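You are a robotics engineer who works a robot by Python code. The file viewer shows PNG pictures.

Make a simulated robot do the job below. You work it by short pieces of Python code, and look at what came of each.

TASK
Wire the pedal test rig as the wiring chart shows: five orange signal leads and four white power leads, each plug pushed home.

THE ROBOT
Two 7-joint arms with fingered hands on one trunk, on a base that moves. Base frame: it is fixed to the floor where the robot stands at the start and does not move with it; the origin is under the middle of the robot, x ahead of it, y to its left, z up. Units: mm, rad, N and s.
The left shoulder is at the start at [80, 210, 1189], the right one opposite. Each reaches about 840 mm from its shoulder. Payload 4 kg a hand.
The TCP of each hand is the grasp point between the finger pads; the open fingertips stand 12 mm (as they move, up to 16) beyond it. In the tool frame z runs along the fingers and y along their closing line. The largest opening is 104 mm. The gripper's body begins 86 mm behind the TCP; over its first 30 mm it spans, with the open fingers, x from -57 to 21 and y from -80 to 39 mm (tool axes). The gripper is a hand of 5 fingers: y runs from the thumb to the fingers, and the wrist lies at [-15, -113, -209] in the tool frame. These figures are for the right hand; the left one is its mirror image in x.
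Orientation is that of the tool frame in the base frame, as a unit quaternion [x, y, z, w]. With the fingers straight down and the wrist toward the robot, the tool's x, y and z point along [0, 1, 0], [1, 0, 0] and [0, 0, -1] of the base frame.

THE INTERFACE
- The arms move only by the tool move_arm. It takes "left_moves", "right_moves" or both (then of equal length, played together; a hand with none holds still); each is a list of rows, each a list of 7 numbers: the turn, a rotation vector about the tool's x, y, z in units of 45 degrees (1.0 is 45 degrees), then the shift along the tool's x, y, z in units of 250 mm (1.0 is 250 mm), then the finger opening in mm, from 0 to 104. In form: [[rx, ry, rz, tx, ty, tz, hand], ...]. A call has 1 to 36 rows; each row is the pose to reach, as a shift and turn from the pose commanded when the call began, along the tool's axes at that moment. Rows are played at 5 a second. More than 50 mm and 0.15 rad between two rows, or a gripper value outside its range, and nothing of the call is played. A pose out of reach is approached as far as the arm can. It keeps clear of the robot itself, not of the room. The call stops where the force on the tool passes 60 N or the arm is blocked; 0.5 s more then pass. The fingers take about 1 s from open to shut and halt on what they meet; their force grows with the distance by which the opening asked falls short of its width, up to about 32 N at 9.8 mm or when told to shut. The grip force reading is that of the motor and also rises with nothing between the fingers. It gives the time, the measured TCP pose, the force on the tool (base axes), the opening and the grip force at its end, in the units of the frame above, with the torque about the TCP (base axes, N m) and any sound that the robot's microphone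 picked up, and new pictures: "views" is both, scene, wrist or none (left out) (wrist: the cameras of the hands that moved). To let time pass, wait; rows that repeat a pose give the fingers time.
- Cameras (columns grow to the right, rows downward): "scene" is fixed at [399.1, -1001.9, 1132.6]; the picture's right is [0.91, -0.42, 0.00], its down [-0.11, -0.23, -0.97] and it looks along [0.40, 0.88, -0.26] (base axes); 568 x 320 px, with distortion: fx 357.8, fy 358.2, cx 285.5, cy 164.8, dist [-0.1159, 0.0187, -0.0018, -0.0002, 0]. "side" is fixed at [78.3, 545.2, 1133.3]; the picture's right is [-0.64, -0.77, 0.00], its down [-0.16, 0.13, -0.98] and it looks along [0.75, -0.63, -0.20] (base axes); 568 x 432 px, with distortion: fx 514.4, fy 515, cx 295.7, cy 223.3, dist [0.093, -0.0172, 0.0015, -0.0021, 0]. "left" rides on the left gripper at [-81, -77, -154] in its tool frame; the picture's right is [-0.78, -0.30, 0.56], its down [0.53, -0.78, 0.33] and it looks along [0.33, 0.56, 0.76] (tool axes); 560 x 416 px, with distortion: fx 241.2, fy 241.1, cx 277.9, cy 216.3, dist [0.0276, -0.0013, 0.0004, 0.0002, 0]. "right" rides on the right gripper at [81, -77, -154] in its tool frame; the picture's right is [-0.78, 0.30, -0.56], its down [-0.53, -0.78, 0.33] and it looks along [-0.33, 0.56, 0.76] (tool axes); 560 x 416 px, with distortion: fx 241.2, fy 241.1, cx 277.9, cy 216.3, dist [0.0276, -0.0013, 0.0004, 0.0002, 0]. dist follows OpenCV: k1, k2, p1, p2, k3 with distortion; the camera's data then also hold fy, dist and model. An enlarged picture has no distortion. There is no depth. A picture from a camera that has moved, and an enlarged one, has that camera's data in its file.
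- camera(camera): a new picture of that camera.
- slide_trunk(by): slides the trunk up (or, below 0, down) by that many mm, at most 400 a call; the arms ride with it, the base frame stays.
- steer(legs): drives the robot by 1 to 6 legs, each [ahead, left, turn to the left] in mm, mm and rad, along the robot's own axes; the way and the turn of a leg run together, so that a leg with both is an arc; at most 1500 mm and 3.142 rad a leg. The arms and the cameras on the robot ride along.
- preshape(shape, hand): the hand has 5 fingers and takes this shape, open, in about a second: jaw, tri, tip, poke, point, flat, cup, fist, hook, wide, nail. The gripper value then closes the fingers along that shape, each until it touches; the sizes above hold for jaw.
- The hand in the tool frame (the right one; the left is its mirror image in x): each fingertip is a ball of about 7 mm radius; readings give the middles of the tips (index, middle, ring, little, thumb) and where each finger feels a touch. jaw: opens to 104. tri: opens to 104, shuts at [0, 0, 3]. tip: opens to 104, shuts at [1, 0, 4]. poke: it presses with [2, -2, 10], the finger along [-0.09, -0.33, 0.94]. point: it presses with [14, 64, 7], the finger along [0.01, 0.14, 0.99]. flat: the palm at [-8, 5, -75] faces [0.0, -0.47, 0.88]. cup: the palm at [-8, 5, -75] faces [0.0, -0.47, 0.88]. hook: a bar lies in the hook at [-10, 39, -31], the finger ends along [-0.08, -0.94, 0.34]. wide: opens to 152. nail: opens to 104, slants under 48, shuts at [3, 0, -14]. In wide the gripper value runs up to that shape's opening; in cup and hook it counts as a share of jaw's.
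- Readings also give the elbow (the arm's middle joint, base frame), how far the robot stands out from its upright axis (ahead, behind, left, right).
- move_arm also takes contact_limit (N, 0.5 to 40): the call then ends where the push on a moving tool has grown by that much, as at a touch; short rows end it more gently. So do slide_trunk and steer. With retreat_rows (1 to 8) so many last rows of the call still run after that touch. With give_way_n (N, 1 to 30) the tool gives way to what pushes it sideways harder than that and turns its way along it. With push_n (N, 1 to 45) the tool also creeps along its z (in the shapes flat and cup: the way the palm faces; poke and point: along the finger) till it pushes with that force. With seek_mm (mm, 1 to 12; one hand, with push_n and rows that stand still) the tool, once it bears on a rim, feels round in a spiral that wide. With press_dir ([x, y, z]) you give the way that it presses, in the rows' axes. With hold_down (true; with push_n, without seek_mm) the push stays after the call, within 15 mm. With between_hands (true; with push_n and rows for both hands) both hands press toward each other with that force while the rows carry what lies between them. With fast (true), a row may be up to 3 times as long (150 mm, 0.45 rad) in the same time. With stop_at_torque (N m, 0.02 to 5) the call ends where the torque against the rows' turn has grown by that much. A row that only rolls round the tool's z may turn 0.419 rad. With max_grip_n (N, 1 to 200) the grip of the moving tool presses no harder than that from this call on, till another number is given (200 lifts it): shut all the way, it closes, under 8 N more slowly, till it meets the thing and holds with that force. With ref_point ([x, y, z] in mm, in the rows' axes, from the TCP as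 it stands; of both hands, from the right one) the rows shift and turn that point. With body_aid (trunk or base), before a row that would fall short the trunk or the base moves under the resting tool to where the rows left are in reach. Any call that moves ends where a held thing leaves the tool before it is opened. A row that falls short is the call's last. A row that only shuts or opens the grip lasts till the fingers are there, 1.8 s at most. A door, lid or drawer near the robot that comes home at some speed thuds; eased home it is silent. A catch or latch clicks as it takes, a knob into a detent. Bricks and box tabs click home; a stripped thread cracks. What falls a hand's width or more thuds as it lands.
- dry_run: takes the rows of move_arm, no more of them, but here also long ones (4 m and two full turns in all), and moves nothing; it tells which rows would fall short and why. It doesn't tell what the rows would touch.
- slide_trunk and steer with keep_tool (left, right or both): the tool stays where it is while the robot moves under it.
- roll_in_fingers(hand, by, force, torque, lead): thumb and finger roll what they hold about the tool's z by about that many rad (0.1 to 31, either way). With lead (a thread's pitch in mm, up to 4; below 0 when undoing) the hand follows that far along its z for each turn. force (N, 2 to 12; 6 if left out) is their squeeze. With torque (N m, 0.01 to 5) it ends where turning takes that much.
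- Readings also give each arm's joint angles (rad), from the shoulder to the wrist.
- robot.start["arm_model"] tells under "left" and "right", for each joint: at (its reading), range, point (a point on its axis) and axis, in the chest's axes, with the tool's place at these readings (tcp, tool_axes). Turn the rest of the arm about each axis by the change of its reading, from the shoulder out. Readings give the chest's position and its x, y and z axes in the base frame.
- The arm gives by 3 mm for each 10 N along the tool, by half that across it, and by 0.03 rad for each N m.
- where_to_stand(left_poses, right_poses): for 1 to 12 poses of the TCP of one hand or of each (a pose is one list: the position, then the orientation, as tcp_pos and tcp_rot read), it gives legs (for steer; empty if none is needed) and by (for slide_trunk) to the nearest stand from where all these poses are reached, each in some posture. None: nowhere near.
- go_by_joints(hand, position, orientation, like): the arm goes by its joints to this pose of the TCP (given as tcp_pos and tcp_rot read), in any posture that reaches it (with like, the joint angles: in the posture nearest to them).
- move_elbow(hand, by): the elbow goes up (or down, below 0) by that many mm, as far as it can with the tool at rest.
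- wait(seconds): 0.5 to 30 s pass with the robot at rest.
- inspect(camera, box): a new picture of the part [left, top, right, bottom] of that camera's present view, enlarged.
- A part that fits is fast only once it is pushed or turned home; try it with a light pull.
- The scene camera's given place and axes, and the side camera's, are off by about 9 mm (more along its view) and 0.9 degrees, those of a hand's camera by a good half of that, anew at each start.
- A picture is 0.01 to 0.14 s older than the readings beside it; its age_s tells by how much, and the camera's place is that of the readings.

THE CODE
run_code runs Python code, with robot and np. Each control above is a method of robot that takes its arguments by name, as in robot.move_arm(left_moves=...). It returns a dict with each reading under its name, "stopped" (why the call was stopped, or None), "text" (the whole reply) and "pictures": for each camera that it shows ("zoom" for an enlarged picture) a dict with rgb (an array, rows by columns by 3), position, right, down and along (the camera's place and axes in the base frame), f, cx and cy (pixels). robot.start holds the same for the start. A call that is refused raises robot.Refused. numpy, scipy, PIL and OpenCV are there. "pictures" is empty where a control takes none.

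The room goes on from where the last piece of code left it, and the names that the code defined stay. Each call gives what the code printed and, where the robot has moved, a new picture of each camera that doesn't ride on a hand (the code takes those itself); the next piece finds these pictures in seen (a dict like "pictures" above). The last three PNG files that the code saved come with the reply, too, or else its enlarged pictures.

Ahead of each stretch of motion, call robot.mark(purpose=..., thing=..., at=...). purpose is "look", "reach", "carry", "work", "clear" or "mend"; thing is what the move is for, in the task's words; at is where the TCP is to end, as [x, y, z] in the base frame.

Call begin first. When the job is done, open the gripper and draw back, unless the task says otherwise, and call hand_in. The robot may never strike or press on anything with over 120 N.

Request:
begin()

```text
The code runs in /workdir/runs/start0.
t: 0.0
left_tcp_pos: [532.2, 152.5, 1046.2]
left_tcp_rot: [0.707, 0.707, 0.0, -0.001]
left_ft_force: [0.7, 1.6, -0.1]
left_moment: [0.0, 0.02, 0.0]
left_gripper_width: 103.5
left_finger_force: 0.1
left_shape: jaw
left_fingertips: [[-5.9, 58.4, 3.5], [10.8, 58.9, 4.2], [28.6, 59.6, 0.3], [43.5, 56.4, -18.5], [0.4, -58.9, 1.4]]
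left_joint angles: [-0.164, 0.871, 0.059, 1.801, -0.124, -2.019, 0.021]
left_elbow: [291.9, 170.0, 982.1]
right_tcp_pos: [501.7, -289.4, 1112.2]
right_tcp_rot: [0.707, 0.707, 0.0, -0.001]
right_ft_force: [-0.4, 1.0, 0.2]
right_moment: [0.01, 0.01, 0.02]
right_gripper_width: 103.5
right_finger_force: 0.1
right_shape: jaw
right_fingertips: [[6.8, 58.4, 3.7], [-11.5, 59.8, 4.1], [-28.4, 59.1, -0.1], [-43.4, 57.0, -18.4], [0.5, -59.7, 2.2]]
right_joint angles: [0.745, 1.197, -0.538, 1.792, 0.803, -2.021, 0.337]
right_elbow: [274.4, -402.4, 1063.0]
trunk travel left (down, up): [-564.0, 276.0]
robot x, y, heading: [-0.7, -3.0, -0.0]
stands out: [607.0, 270.0, 281.0, 478.0]
chest position: [5.2, -3.5, 1189.4]
chest axes: [[1.0, 0.0002, -0.0045], [-0.0002, 1.0, 0.0027], [0.0045, -0.0027, 1.0]]
at 0 s; pictures: scene, side
```

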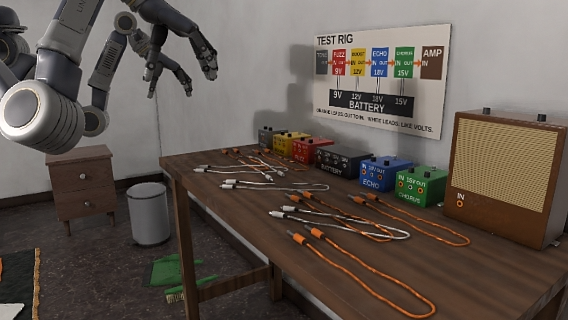

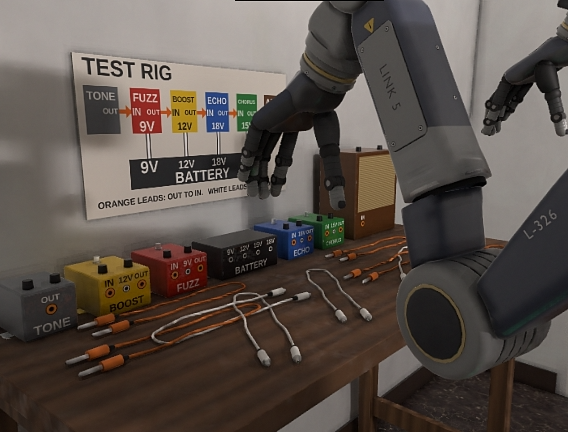

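```python
import json, os
from PIL import Image
print(robot.start.keys())
for k,v in robot.start.items():
    if k not in ('pictures','text'): print(k, v)
def save(p,name,scale=1):
    im=Image.fromarray(p['rgb'])
    if scale!=1: im=im.resize((int(im.width*scale),int(im.height*scale)),Image.LANCZOS)
    im.save(name)
L=robot.camera(camera='left')['pictures']; R=robot.camera(camera='right')['pictures']
print({k:v for k,v in L['left'].items() if k!='rgb'})
save(L['left'],'l.png',2); save(R['right'],'r.png',2)
z=robot.inspect(camera='scene',box=[300,15,460,145])['pictures']['zoom']
print({k:v for k,v in z.items() if k!='rgb'},z['rgb'].shape)
save(z,'z.png')
```

```text
dict_keys(['stopped', 'text', 't', 'left_tcp_pos', 'left_tcp_rot', 'left_ft_force', 'left_moment', 'left_gripper_width', 'left_finger_force', 'left_shape', 'left_fingertips', 'left_joint angles', 'left_elbow', 'right_tcp_pos', 'right_tcp_rot', 'right_ft_force', 'right_moment', 'right_gripper_width', 'right_finger_force', 'right_shape', 'right_fingertips', 'right_joint angles', 'right_elbow', 'trunk travel left (down, up)', 'robot x, y, heading', 'stands out', 'chest position', 'chest axes', 'pictures', 'arm_model'])
stopped None
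t 0.0
left_tcp_pos [532.2, 152.5, 1046.2]
left_tcp_rot [0.707, 0.707, 0.0, -0.001]
left_ft_force [0.7, 1.6, -0.1]
left_moment [0.0, 0.02, 0.0]
left_gripper_width 103.5
left_finger_force 0.1
left_shape jaw
left_fingertips [[-5.9, 58.4, 3.5], [10.8, 58.9, 4.2], [28.6, 59.6, 0.3], [43.5, 56.4, -18.5], [0.4, -58.9, 1.4]]
left_joint angles [-0.164, 0.871, 0.059, 1.801, -0.124, -2.019, 0.021]
left_elbow [291.9, 170.0, 982.1]
right_tcp_pos [501.7, -289.4, 1112.2]
right_tcp_rot [0.707, 0.707, 0.0, -0.001]
right_ft_force [-0.4, 1.0, 0.2]
right_moment [0.01, 0.01, 0.02]
right_gripper_width 103.5
right_finger_force 0.1
right_shape jaw
right_fingertips [[6.8, 58.4, 3.7], [-11.5, 59.8, 4.1], [-28.4, 59.1, -0.1], [-43.4, 57.0, -18.4], [0.5, -59.7, 2.2]]
right_joint angles [0.745, 1.197, -0.538, 1.792, 0.803, -2.021, 0.337]
right_elbow [274.4, -402.4, 1063.0]
trunk travel left (down, up) [-564.0, 276.0]
robot x, y, heading [-0.7, -3.0, -0.0]
stands out [607.0, 270.0, 281.0, 478.0]
chest position [5.2, -3.5, 1189.4]
chest axes [[1.0, 0.0002, -0.0045], [-0.0002, 1.0, 0.0027], [0.0045, -0.0027, 1.0]]
arm_model {'left': {'at': [-0.16493, 0.87127, 0.05917, 1.80031, -0.12374, -2.01987, 0.02077], 'range': [[-1.8675, 1.8675], [-1.15192, 2.16421], [-2.56563, 2.56563], [0.03491, 2.56563], [-2.86234, 2.86234], [-2.00713, 2.00713], [-3.00197, 3.00197]], 'point': [[74.4, 213.4, 69.7], [74.7, 213.2, -0.3], [142.9, 201.7, -58.0], [289.2, 175.9, -207.7], [314.8, 177.1, -113.1], [406.8, 174.1, 69.0], [449.4, 173.8, 13.4]], 'axis': [[-0.0045, 0.0027, 1.0], [-0.1641, -0.9864, 0.0019], [-0.7576, 0.1273, 0.6401], [-0.1265, -0.9908, 0.0473], [-0.4511, 0.0149, -0.8924], [-0.0165, -0.9998, -0.0084], [-0.608, 0.0033, 0.7939]], 'slides': [False, False, False, False, False, False, False], 'tcp': [521.9, 158.2, -139.3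], 'tool_axes': [[0.0, 1.0, -0.0042], [1.0, 0.0, 0.0078], [0.0078, -0.0042, -1.0]]}, 'right': {'at': [0.74438, 1.19642, -0.53843, 1.79315, 0.80268, -2.02161, 0.33755], 'range': [[-1.8675, 1.8675], [-1.15192, 2.16421], [-2.56563, 2.56563], [0.03491, 2.56563], [-2.86234, 2.86234], [-2.00713, 2.00713], [-3.00197, 3.00197]], 'point': [[74.3, -206.6, 70.8], [74.7, -206.8, 0.8], [136.4, -263.7, -31.7], [269.0, -399.6, -123.5], [292.4, -359.1, -37.3], [375.9, -297.5, 138.3], [418.4, -297.8, 82.8]], 'axis': [[0.0045, -0.0027, -1.0], [-0.6775, -0.7355, -0.0011], [0.6862, -0.6316, -0.3609], [-0.446, -0.7572, 0.4772], [0.4092, 0.3017, 0.8611], [0.2627, -0.9428, 0.2055], [0.6082, -0.0035, -0.7937]], 'slides': [False, False, False, False, False, False, False], 'tcp': [491.0, -283.5, -70.0], 'tool_axes': [[0.0003, 1.0, -0.0042], [1.0, -0.0002, 0.0081], [0.0081, -0.0042, -1.0]]}}
{'position': array([ 454.8,   71.3, 1200.1]), 'right': array([-0.2974, -0.7754, -0.5571]), 'down': array([-0.7769,  0.5358, -0.3309]), 'along': array([ 0.555 ,  0.3344, -0.7617]), 'f': 241.2, 'cx': 277.9, 'cy': 216.3, 'fy': 241.1, 'dist': array([ 0.0276, -0.0013,  0.0004,  0.0002,  0.    ]), 'model': 'radial', 'age_s': 0.037}
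{'position': array([  399.1, -1001.9,  1132.6]), 'right': array([ 0.9091, -0.4166,  0.    ]), 'down': array([-0.1073, -0.2343, -0.9662]), 'along': array([ 0.4025,  0.8784, -0.2577]), 'f': 833.7, 'cx': 53.5, 'cy': 365.2, 'age_s': 0.049} (319, 568, 3)
at 0 s; pictures: l.png, r.png, z.png
```

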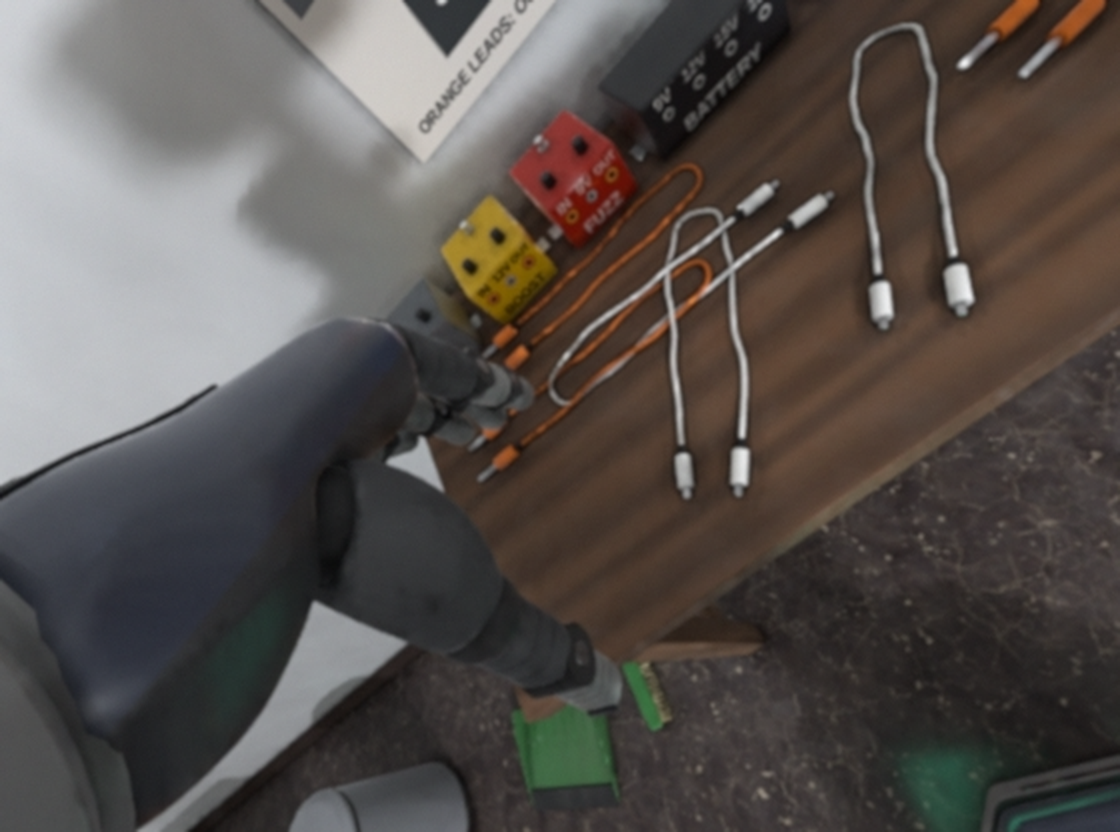

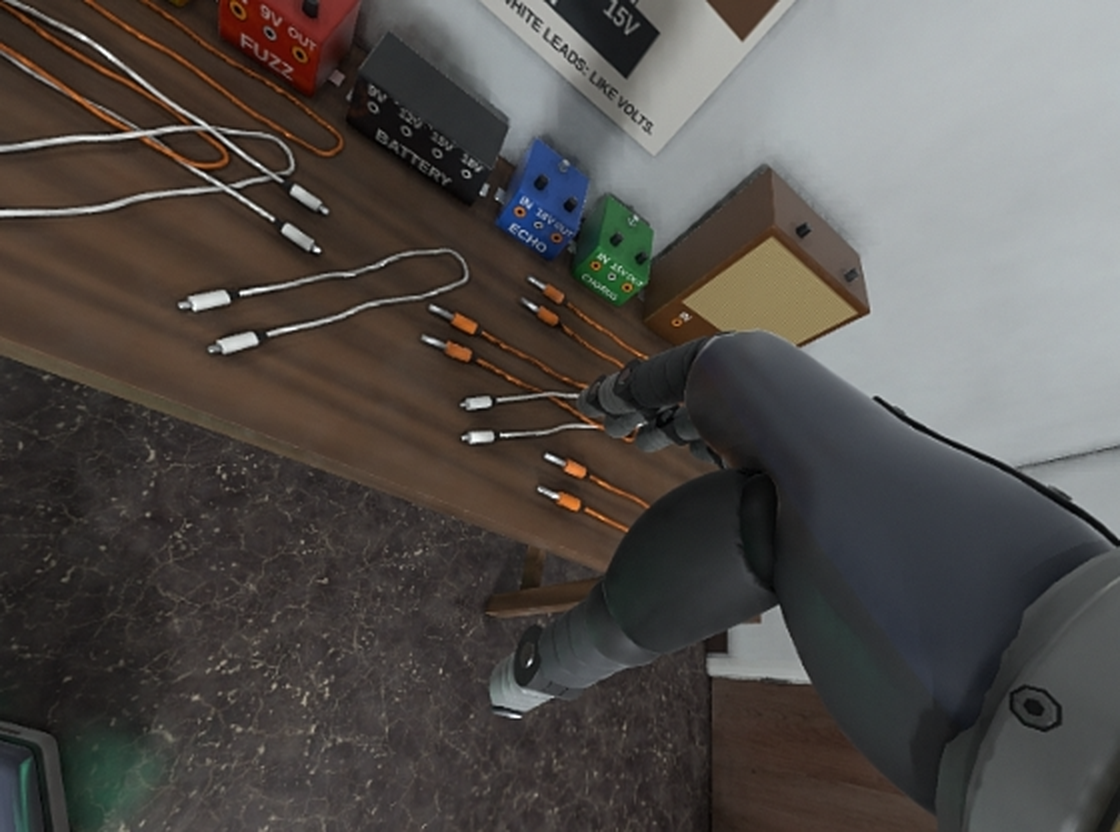

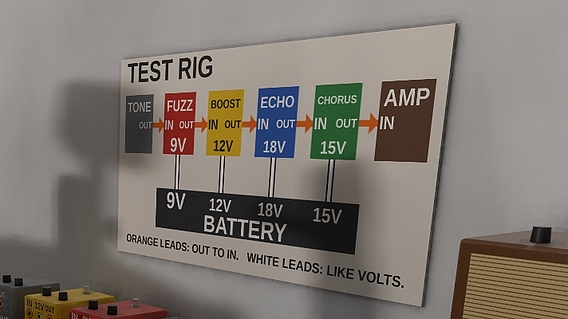

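```python
Z={}
def zoom(cam,box,name,scale=2):
    z=robot.inspect(camera=cam,box=box)['pictures']['zoom']; Z[name]=z; save(z,name+'.png',scale); return z
zoom('side',[0,230,200,380],'s1'); zoom('side',[180,190,380,340],'s2'); zoom('scene',[330,130,490,220],'c1')
```

```text
at 0 s; pictures: s1.png, s2.png, c1.png
```

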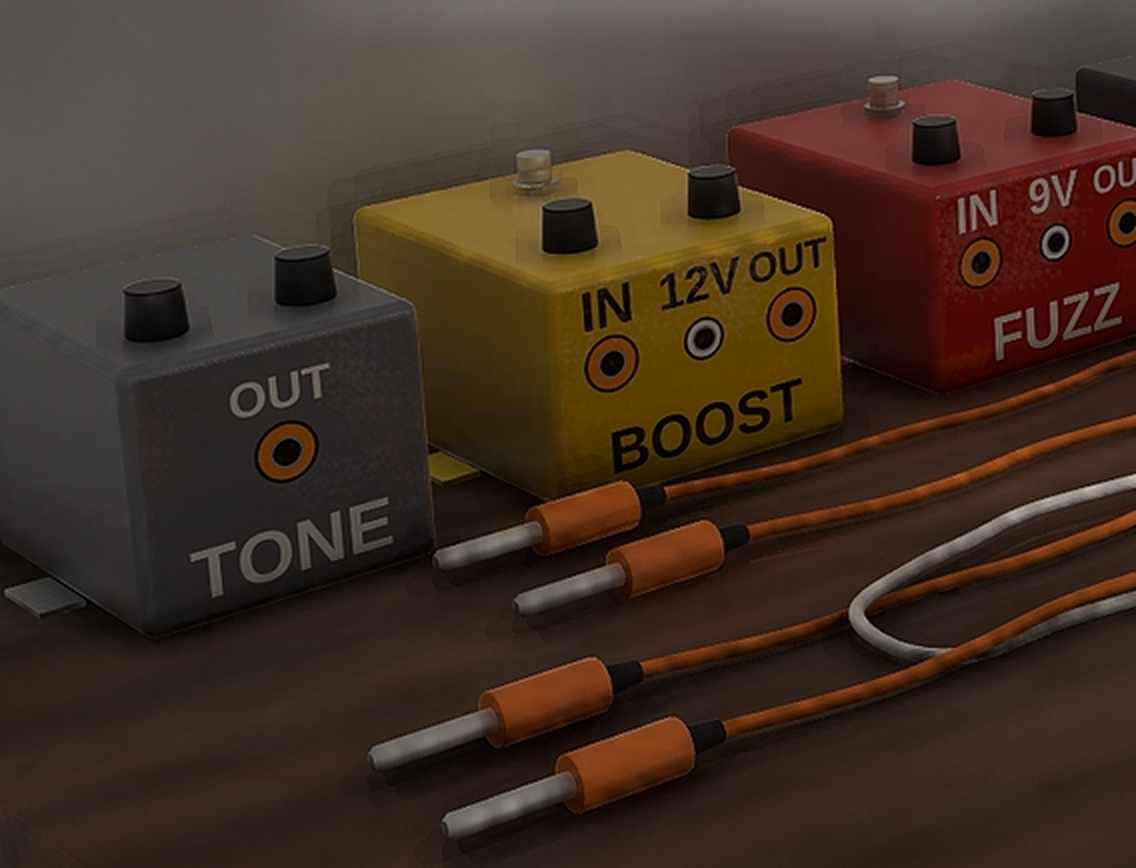

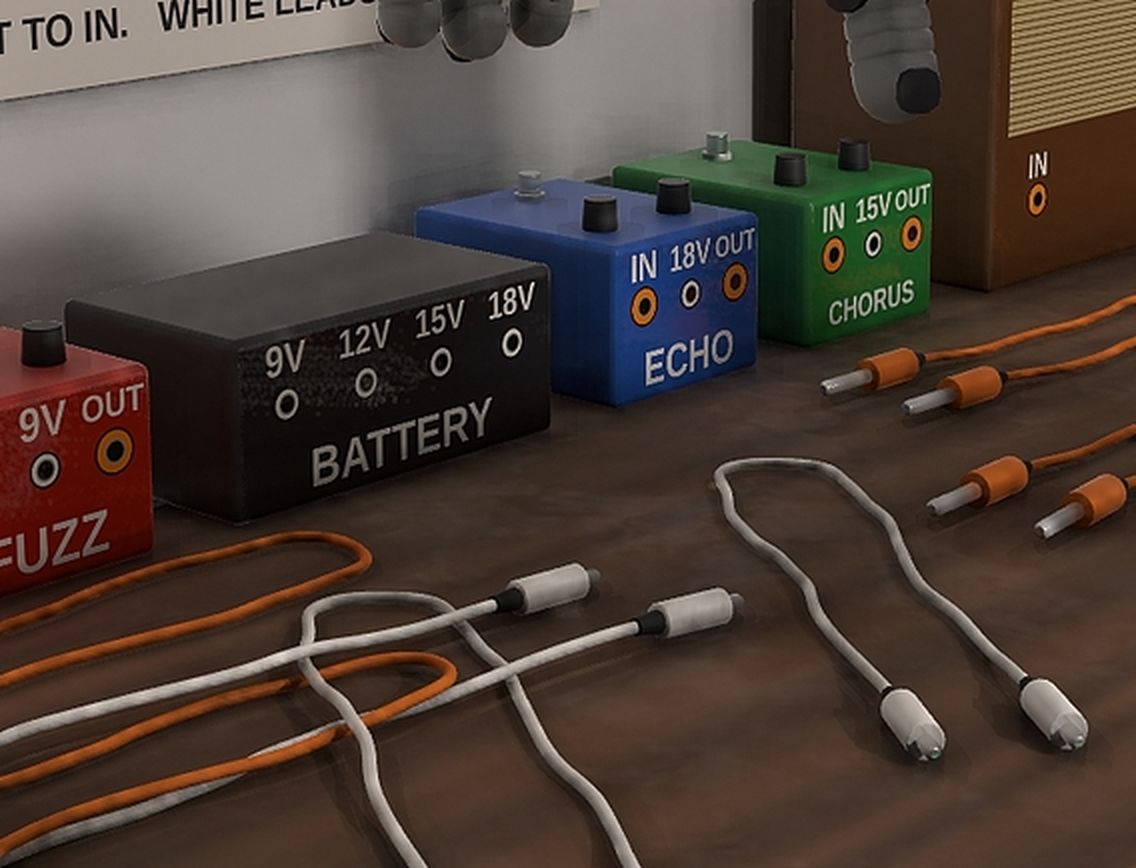

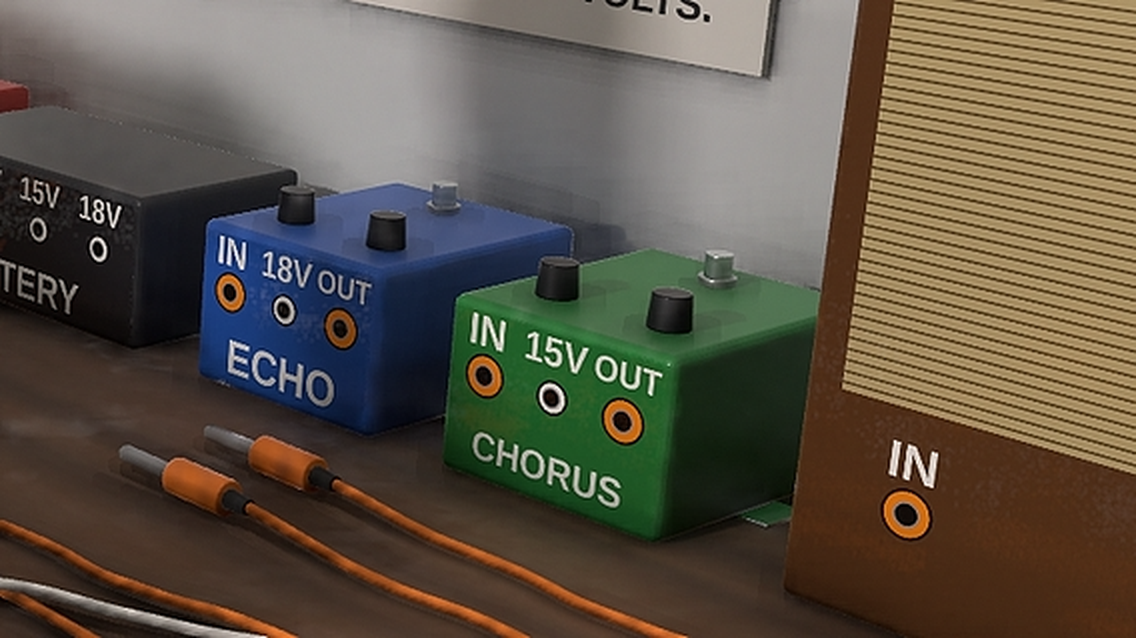

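```python
zoom('scene',[250,175,490,320],'c2'); zoom('scene',[180,115,360,215],'c3'); zoom('side',[50,260,390,400],'s3')
```

```text
at 0 s; pictures: c2.png, c3.png, s3.png
```

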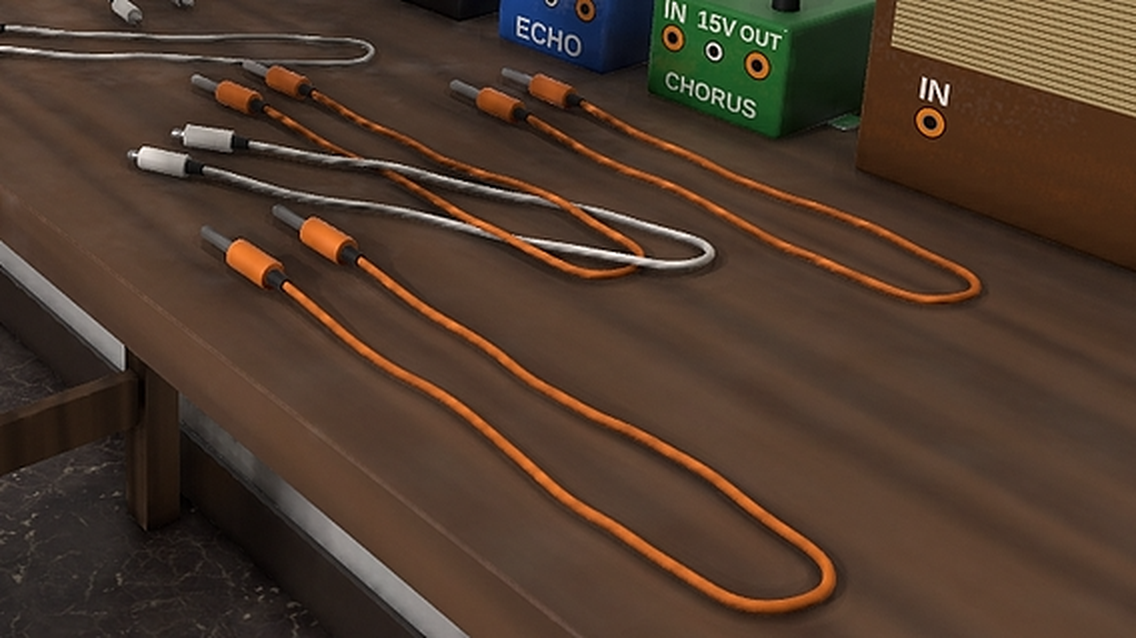

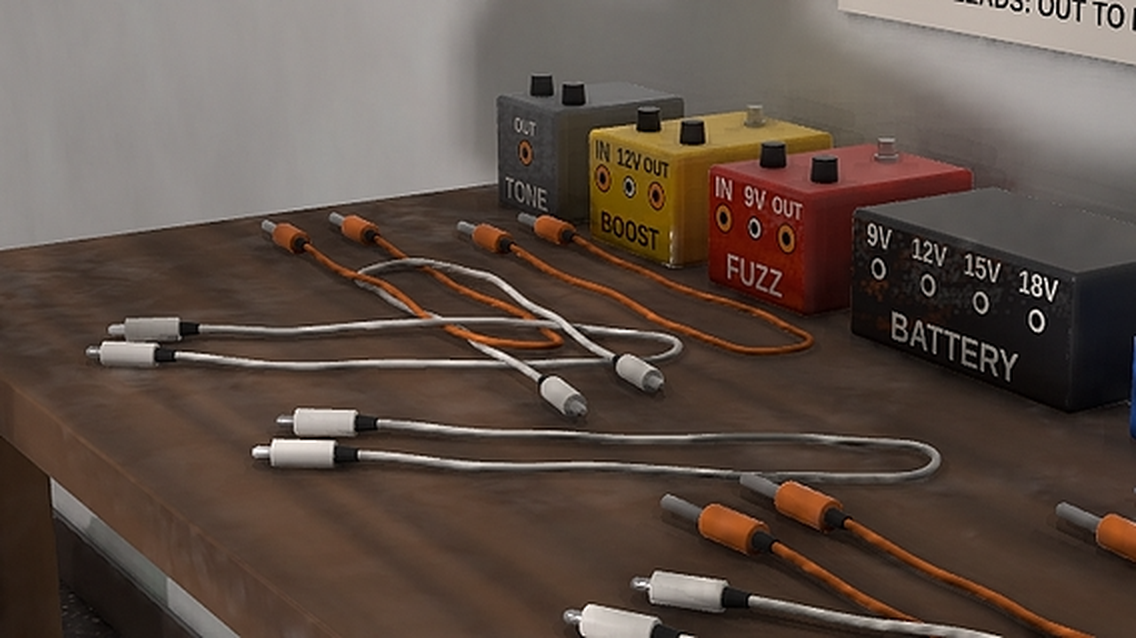

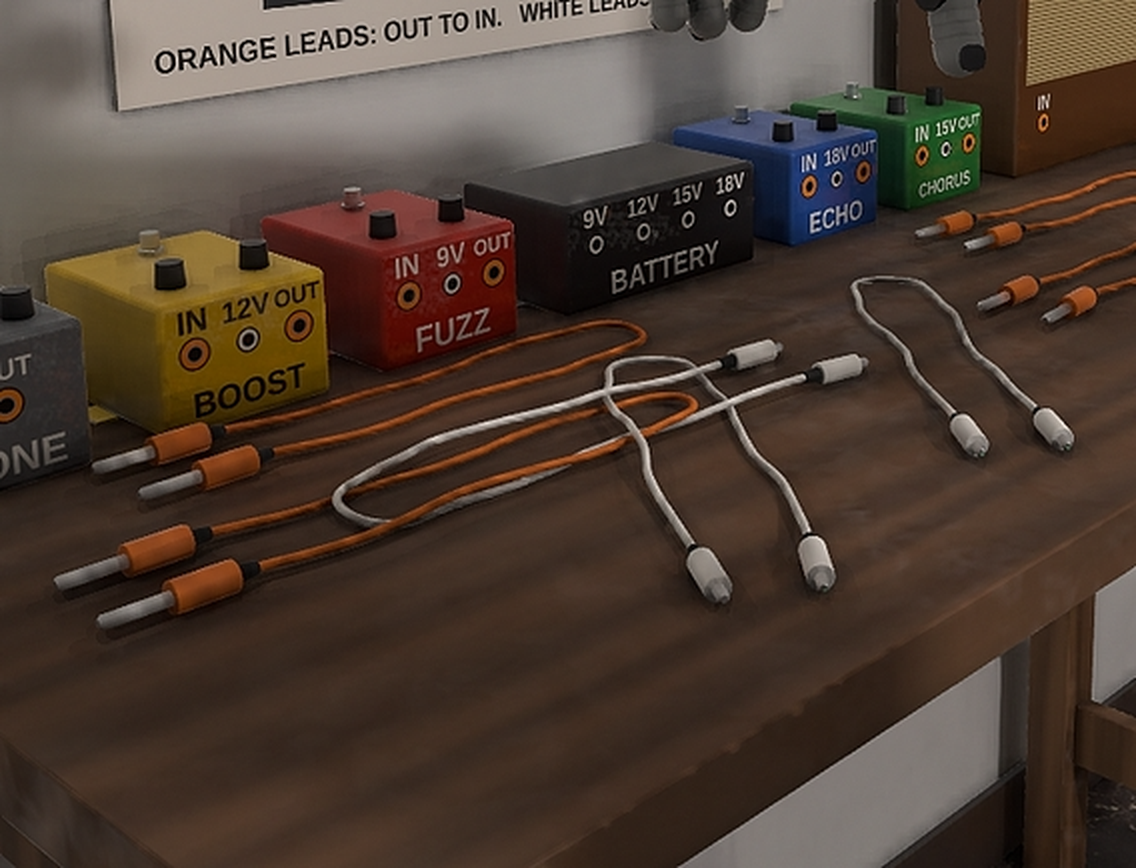

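```python
import cv2
from scipy.spatial.transform import Rotation as Rot
np.set_printoptions(precision=2,suppress=True,linewidth=160)
def ray(p,uv):
    u,v=uv
    if 'dist' in p and p.get('dist') is not None:
        K=np.array([[p['f'],0,p['cx']],[0,p.get('fy',p['f']),p['cy']],[0,0,1.]])
        x,y=cv2.undistortPoints(np.array([[[u,v]]],float),K,np.array(p['dist'],float))[0,0]
    else: x=(u-p['cx'])/p['f']; y=(v-p['cy'])/p['f']
    d=p['right']*x+p['down']*y+p['along']; return np.array(p['position'],float),d/np.linalg.norm(d)
def proj(p,X):
    X=np.asarray(X,float); d=X-p['position']; x=d@p['right']/(d@p['along']); y=d@p['down']/(d@p['along'])
    if p.get('dist') is not None:
        k1,k2,p1,p2,k3=p['dist']; r2=x*x+y*y; s=1+k1*r2+k2*r2*r2+k3*r2**3
        x,y=x*s+2*p1*x*y+p2*(r2+2*x*x), y*s+p1*(r2+2*y*y)+2*p2*x*y
    return np.stack([p['f']*x+p['cx'],p.get('fy',p['f'])*y+p['cy']],-1)
def tri(rays):
    A=np.zeros((3,3));b=np.zeros(3)
    for o,d in rays:
        M=np.eye(3)-np.outer(d,d);A+=M;b+=M@o
    X=np.linalg.solve(A,b); return X,[np.linalg.norm(np.cross(X-o,d)) for o,d in rays]
h=lambda u,v:((u+.5)/2-.5,(v+.5)/2-.5)
obs={'s1':dict(TO=(286,452),BI=(611,363),BP=(704,338),BO=(791,314),FI=(979,263),FP=(1055,242)),
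's2':dict(FO=(114,451),V9=(287,404),V12=(366,382),V15=(440,361),V18=(512,342),EI=(644,305),EP=(690,293),EO=(735,281),CI=(833,255),CP=(873,243),CO=(911,233),AI=(1037,199)),
'c1':dict(EI=(230,292),EP=(284,310),EO=(340,329),CI=(484,376),CP=(551,398),CO=(622,421),AI=(906,514)),
'c3':dict(TO=(526,153),BI=(602,178),BP=(629,186),BO=(656,195),FI=(724,218),FP=(754,228),FO=(786,239),V9=(878,268),V12=(928,285),V15=(980,302),V18=(1037,320))}
names='TO BI BP BO FI FP FO V9 V12 V15 V18 EI EP EO CI CP CO AI'.split()
S0={}
for n in names:
    X,e=tri([ray(Z[k],h(*obs[k][n])) for k in obs if n in obs[k]]); S0[n]=X; print(n,X,np.round(e,1), proj(L['left'],X)*2, proj(R['right'],X)*2)
zoom('left',[200,0,400,180],'l1'); zoom('right',[100,0,260,110],'r1'); zoom('right',[225,70,365,180],'r2')
```

```text
TO [909.58 340.99 850.74] [10.8 10.8] [436.89 358.62] [-104.5  -254.08]
BI [923.81 247.35 850.5 ] [10.4 10.4] [488.73 305.2 ] [  55.33 -134.93]
BP [928.84 217.39 850.44] [10.5 10.5] [506.08 286.91] [  99.73 -102.29]
BO [933.58 187.93 850.25] [10.3 10.3] [523.69 268.61] [140.33 -72.17]
FI [945.13 118.85 849.4 ] [9.9 9.9] [566.89 223.69] [226.08  -8.57]
FP [949.37  89.06 849.42] [9.7 9.7] [586.4 203.5] [258.92  15.88]
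FO [954.21  59.46 849.05] [9.4 9.4] [606.35 182.76] [290.06  38.96]
V9 [966.81 -19.87 848.91] [9.4 9.4] [662.66 123.39] [365.39  94.07]
V12 [973.3  -59.53 848.55] [9. 9.] [692.71  91.8 ] [399.3  118.93]
V15 [979.58 -98.61 848.48] [8.7 8.7] [723.63  58.97] [430.64 141.66]
V18 [ 986.17 -138.64  848.22] [8.8 8.8] [756.82  23.78] [460.78 163.55]
EI [ 998.68 -217.71  847.85] [8.1 8.1] [827.73 -51.36] [515.16 203.06]
EP [1003.55 -247.29  847.45] [8. 8.] [856.14 -81.35] [533.93 216.75]
EO [1008.05 -276.94  847.18] [7.8 7.8] [ 886.04 -112.77] [551.97 229.99]
CI [1019.31 -346.    846.59] [7.7 7.7] [ 960.18 -191.59] [591.51 258.52]
CP [1023.94 -375.72  846.72] [7.4 7.4] [ 994.74 -228.71] [607.63 269.95]
CO [1028.85 -405.14  846.43] [7.4 7.4] [1030.14 -266.47] [622.91 280.88]
AI [1045.36 -509.06  845.81] [7. 7.] [1169.99 -415.3 ] [672.91 316.73]
at 0 s; pictures: l1.png, r1.png, r2.png
```

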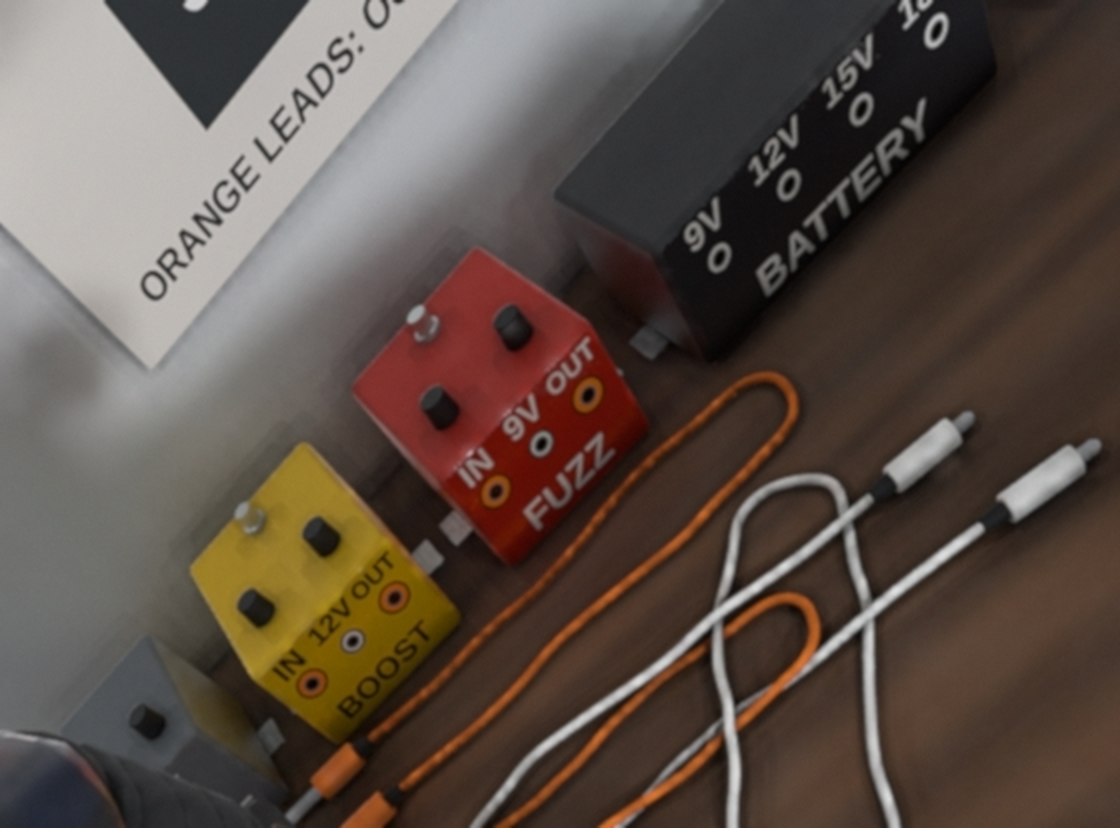

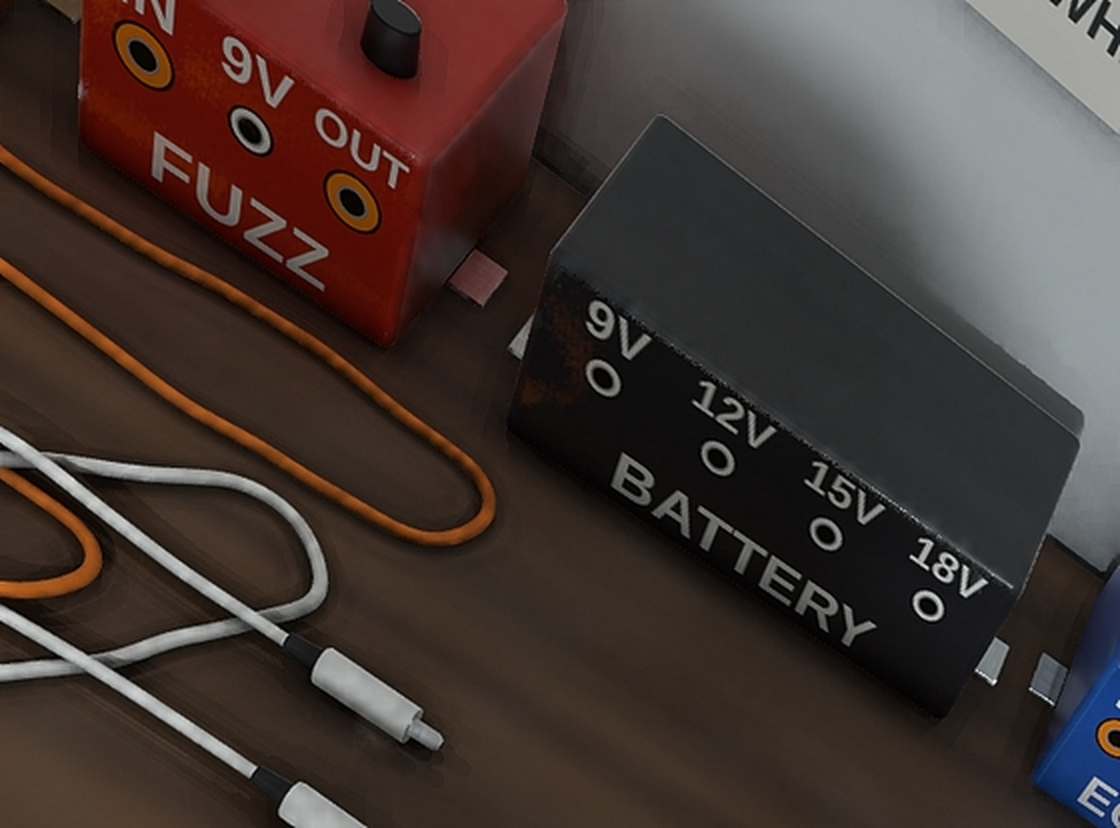

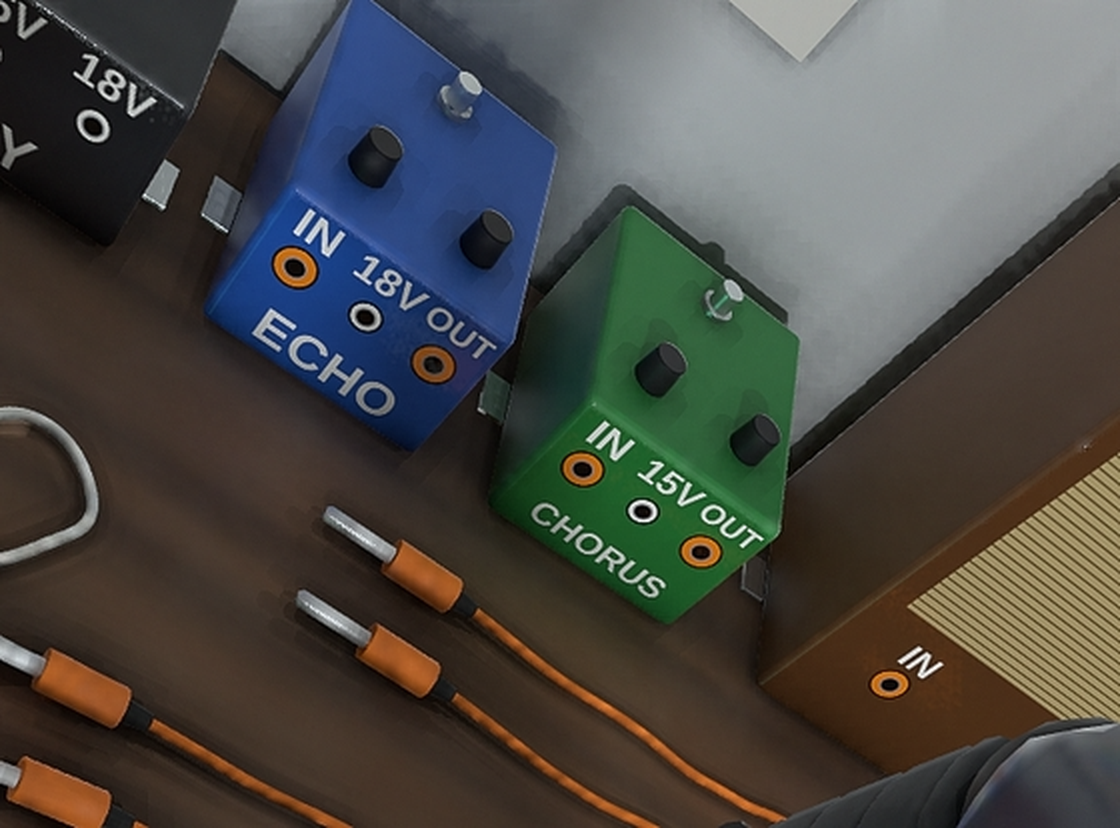

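```python
from scipy.optimize import least_squares, minimize
from scipy import ndimage as ndi
obs.update({'l1':dict(BI=(312,684),BP=(352,640),BO=(395,597),FI=(495,491),FP=(540,443),FO=(588,394),V9=(719,257),V12=(788,184),V15=(860,109),V18=(936,30)),
'r1':dict(FI=(144,56),FP=(251,131),FO=(353,202),V9=(603,378),V12=(717,459),V15=(826,534),V18=(928,606)),
'r2':dict(EI=(295,268),EP=(365,317),EO=(433,364),CI=(583,469),CP=(643,511),CO=(701,552),AI=(889,684))})
camof={'s':'side','c':'scene','l':'left','r':'right'}
FULL={'left':L['left'],'right':R['right'],'side':robot.start['pictures']['side'],'scene':robot.start['pictures']['scene']}
def zoom_at(cam,full,X,w=96):
    uv=proj(full,X); H,W=full['rgb'].shape[:2]; hh=w*H/W
    l=float(np.clip(uv[0]-w/2,0,W-w)); t=float(np.clip(uv[1]-hh/2,0,H-hh))
    return robot.inspect(camera=cam,box=[int(round(l)),int(round(t)),int(round(l+w)),int(round(t+hh))])['pictures']['zoom']
def rect(p,X,a,b,half=14,res=0.125):
    g=np.arange(-half,half+res/2,res); A,B=np.meshgrid(g,g)
    P=X+A[...,None]*a+B[...,None]*b; uv=proj(p,P).astype(np.float32)
    return cv2.remap(p['rgb'],uv[...,0],uv[...,1],cv2.INTER_CUBIC)
def ringfit(p,X,a,b,r0,r1):
    # centre of radial symmetry between radii r0..r1
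    im=ndi.gaussian_filter(p['rgb'].astype(float),(0.7,0.7,0))
    rr=np.arange(r0,r1,0.2); th=np.arange(0,2*np.pi,np.pi/24)
    D=rr[:,None,None]*(np.cos(th)[None,:,None]*a+np.sin(th)[None,:,None]*b)
    def cost(c):
        uv=proj(p,X+c[0]*a+c[1]*b+D)
        v=np.stack([ndi.map_coordinates(im[...,k],[uv[...,1],uv[...,0]],order=1,mode='nearest') for k in range(3)],-1)
        return v.var(1).mean()/(v.reshape(-1,3).var(0).mean()+1e-6)
    best=min(((cost((i,j)),i,j) for i in np.arange(-3,3.1,1) for j in np.arange(-3,3.1,1)))
    r=minimize(cost,best[1:],method='Nelder-Mead',options=dict(xatol=.01,fatol=1e-5,initial_simplex=np.array(best[1:])+np.array([[0,0],[.5,0],[0,.5]])))
    return X+r.x[0]*a+r.x[1]*b, r.fun
a=S0['AI']-S0['TO']; a[2]=0; a/=np.linalg.norm(a); b=np.array([0,0,-1.]); nrm=np.cross(b,a)*-1; print(a,nrm)
OB=[]; tiles={}
for k in obs:
    cam=camof[k[0]]
    for n,uv in obs[k].items():
        o,d=ray(Z[k],h(*uv)); X=o+d*((S0[n]-o)@nrm)/(d@nrm)
        z=zoom_at(cam,FULL[cam],X)
        Xc,c=ringfit(z,X,a,b,4.5,9.5 if n[1] in 'IO' else 7.5)
        dd=Xc-z['position']; OB.append((cam,n,np.array([dd@z['right'],dd@z['down']])/(dd@z['along']),c))
        tiles[cam,n]=rect(z,Xc,a,b,12,0.2)
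rows=[np.hstack([tiles.get((c,n),np.zeros((121,121,3),np.uint8)) for n in ns]) for ns in (names[:9],names[9:]) for c in FULL]
Image.fromarray(np.vstack(rows)).save('t.png'); print([(c,n,round(q,2)) for c,n,_,q in OB])
```

```text
[ 0.16 -0.99  0.  ] [0.99 0.16 0.  ]
[('side', 'TO', np.float64(0.01)), ('side', 'BI', np.float64(0.04)), ('side', 'BP', np.float64(0.01)), ('side', 'BO', np.float64(0.02)), ('side', 'FI', np.float64(0.03)), ('side', 'FP', np.float64(0.01)), ('side', 'FO', np.float64(0.02)), ('side', 'V9', np.float64(0.01)), ('side', 'V12', np.float64(0.04)), ('side', 'V15', np.float64(0.0)), ('side', 'V18', np.float64(0.01)), ('side', 'EI', np.float64(0.02)), ('side', 'EP', np.float64(0.03)), ('side', 'EO', np.float64(0.03)), ('side', 'CI', np.float64(0.03)), ('side', 'CP', np.float64(0.02)), ('side', 'CO', np.float64(0.03)), ('side', 'AI', np.float64(0.04)), ('scene', 'EI', np.float64(0.01)), ('scene', 'EP', np.float64(0.02)), ('scene', 'EO', np.float64(0.02)), ('scene', 'CI', np.float64(0.03)), ('scene', 'CP', np.float64(0.0)), ('scene', 'CO', np.float64(0.01)), ('scene', 'AI', np.float64(0.0)), ('scene', 'TO', np.float64(0.12)), ('scene', 'BI', np.float64(0.34)), ('scene', 'BP', np.float64(0.15)), ('scene', 'BO', np.float64(0.21)), ('scene', 'FI', np.float64(0.06)), ('scene', 'FP', np.float64(0.06)), ('scene', 'FO', np.float64(0.1)), ('scene', 'V9', np.float64(0.03)), ('scene', 'V12', np.float64(0.03)), ('scene', 'V15', np.float64(0.04)), ('scene', 'V18', np.float64(0.01)), ('left', 'BI', np.float64(0.04)), ('left', 'BP', np.float64(0.01)), ('left', 'BO', np.float64(0.06)), ('left', 'FI', np.float64(0.03)), ('left', 'FP', np.float64(0.01)), ('left', 'FO', np.float64(0.02)), ('left', 'V9', np.float64(0.01)), ('left', 'V12', np.float64(0.01)), ('left', 'V15',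 np.float64(0.01)), ('left', 'V18', np.float64(0.01)), ('right', 'FI', np.float64(0.05)), ('right', 'FP', np.float64(0.01)), ('right', 'FO', np.float64(0.02)), ('right', 'V9', np.float64(0.01)), ('right', 'V12', np.float64(0.0)), ('right', 'V15', np.float64(0.01)), ('right', 'V18', np.float64(0.01)), ('right', 'EI', np.float64(0.01)), ('right', 'EP', np.float64(0.01)), ('right', 'EO', np.float64(0.04)), ('right', 'CI', np.float64(0.03)), ('right', 'CP', np.float64(0.01)), ('right', 'CO', np.float64(0.02)), ('right', 'AI', np.float64(0.03))]
at 0 s; pictures: t.png
```

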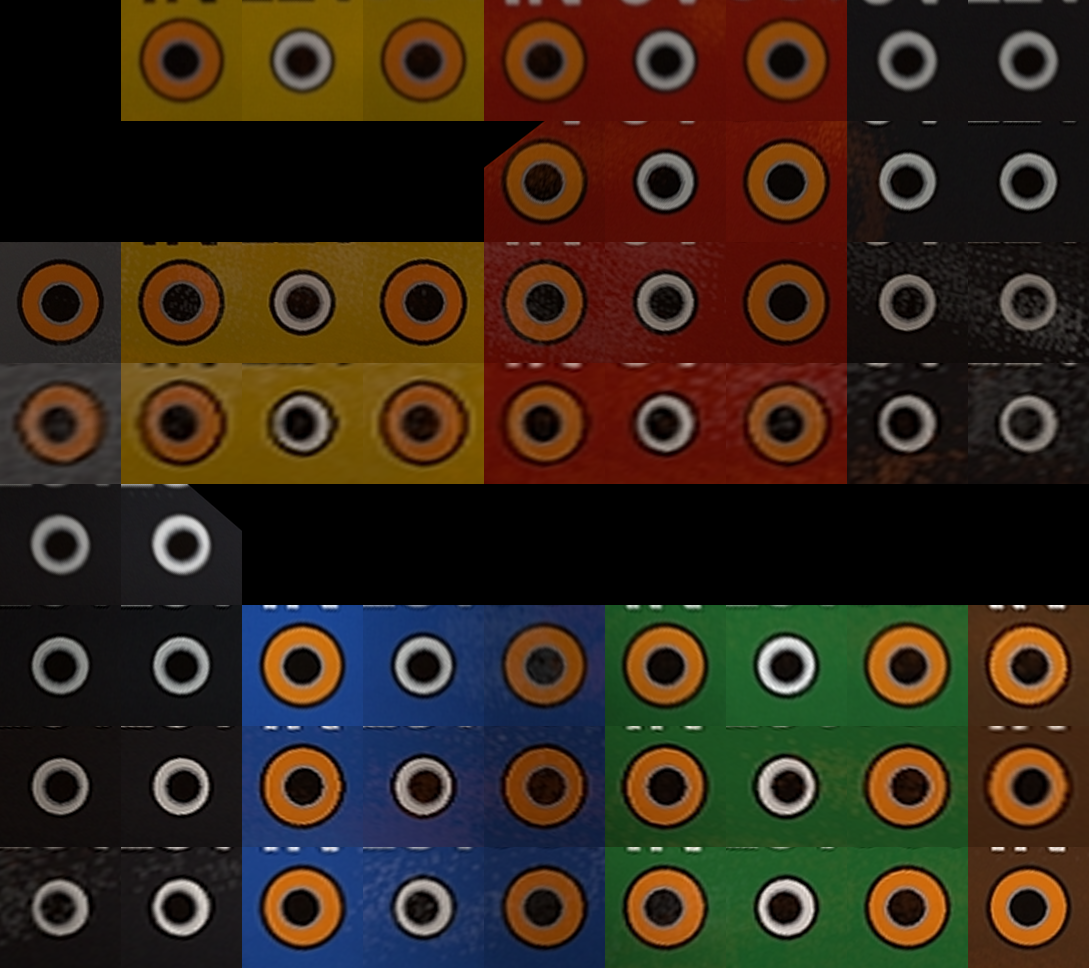

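```python
zoom('right',[70,70,190,190],'r3'); zoom('right',[195,125,335,265],'r4'); zoom('left',[310,70,520,260],'l2')
```

```text
at 0 s; pictures: r3.png, r4.png, l2.png
```

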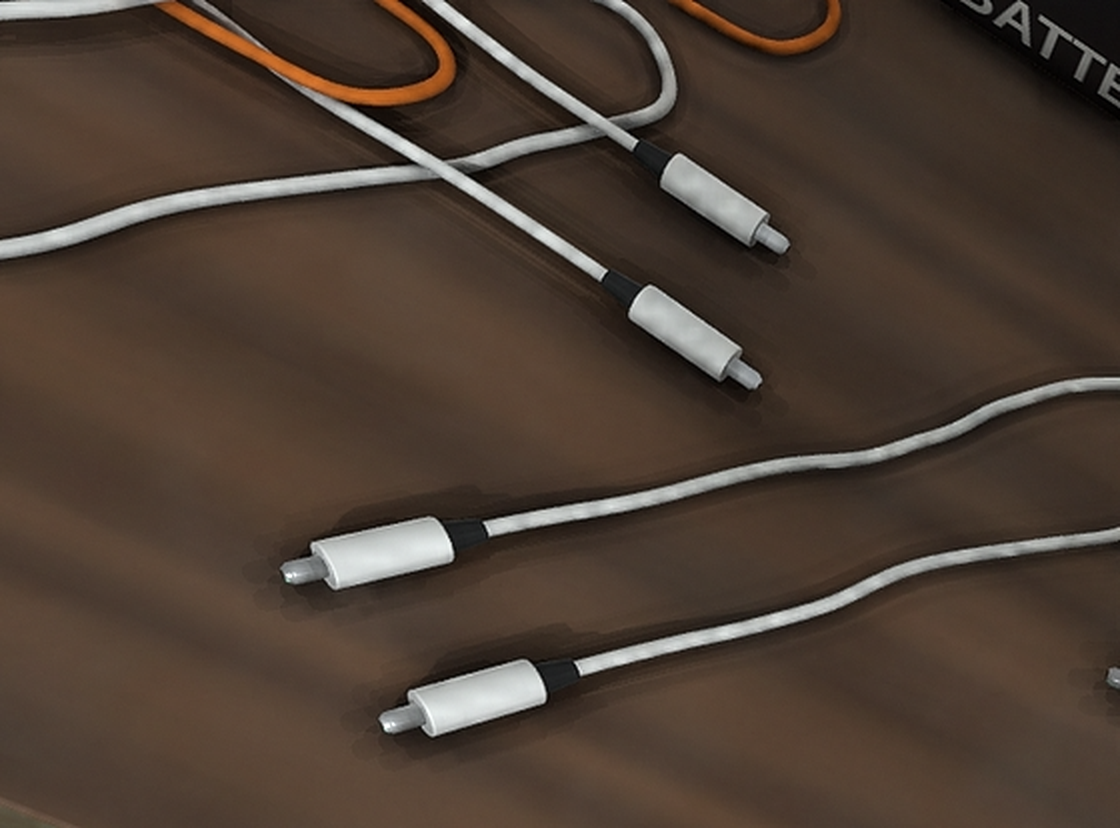

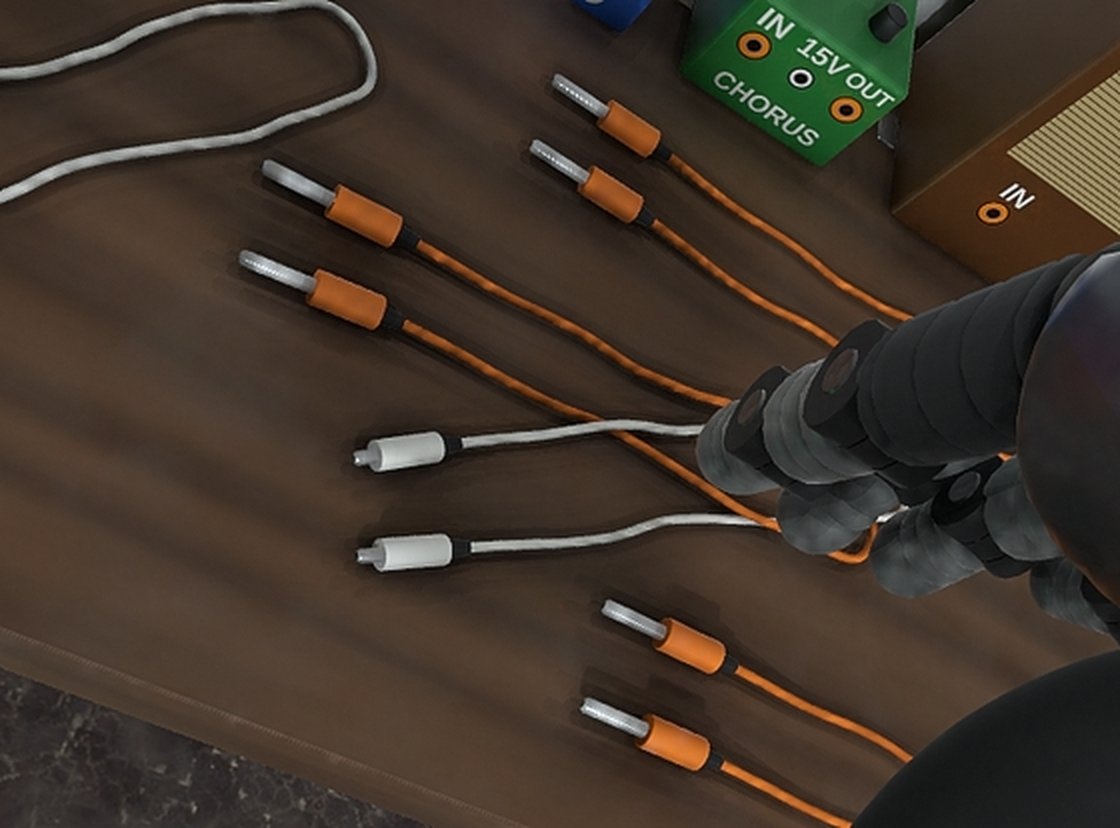

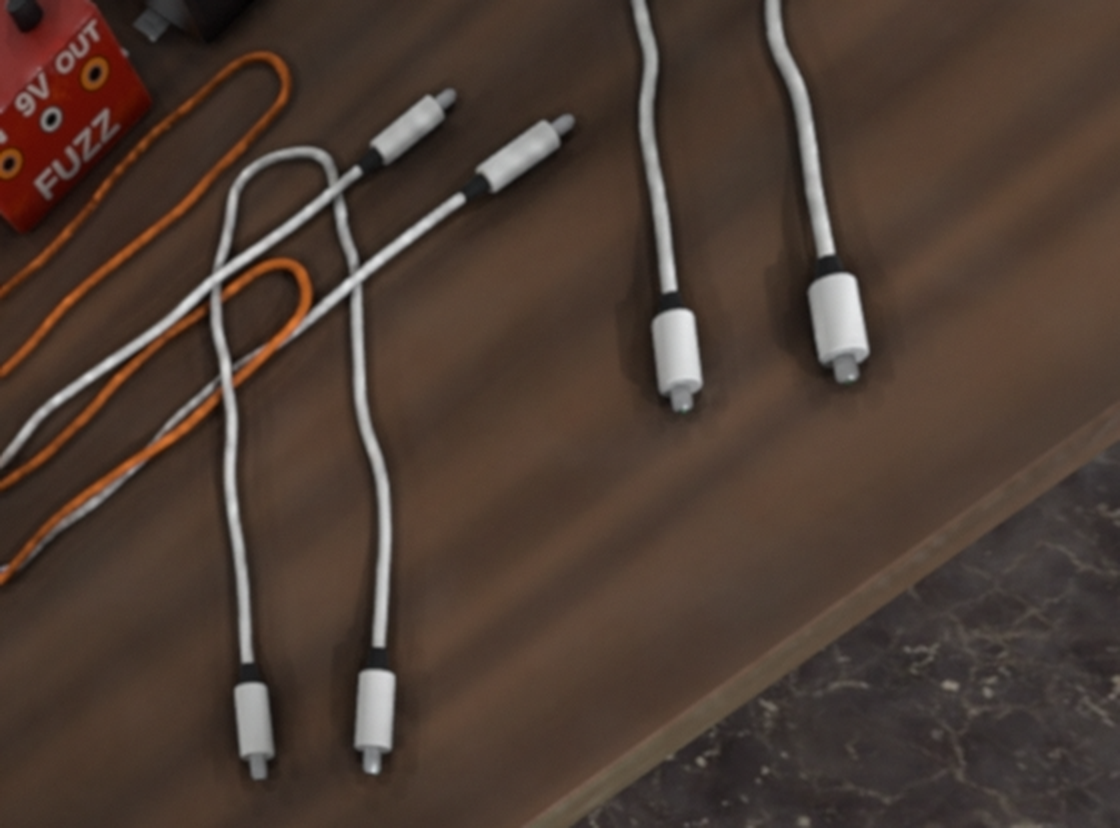

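```python
zoom('side',[230,110,370,225],'s4'); zoom('scene',[110,0,250,110],'c4'); zoom('side',[320,200,568,432],'s5')
```

```text
at 0 s; pictures: s4.png, c4.png, s5.png
```

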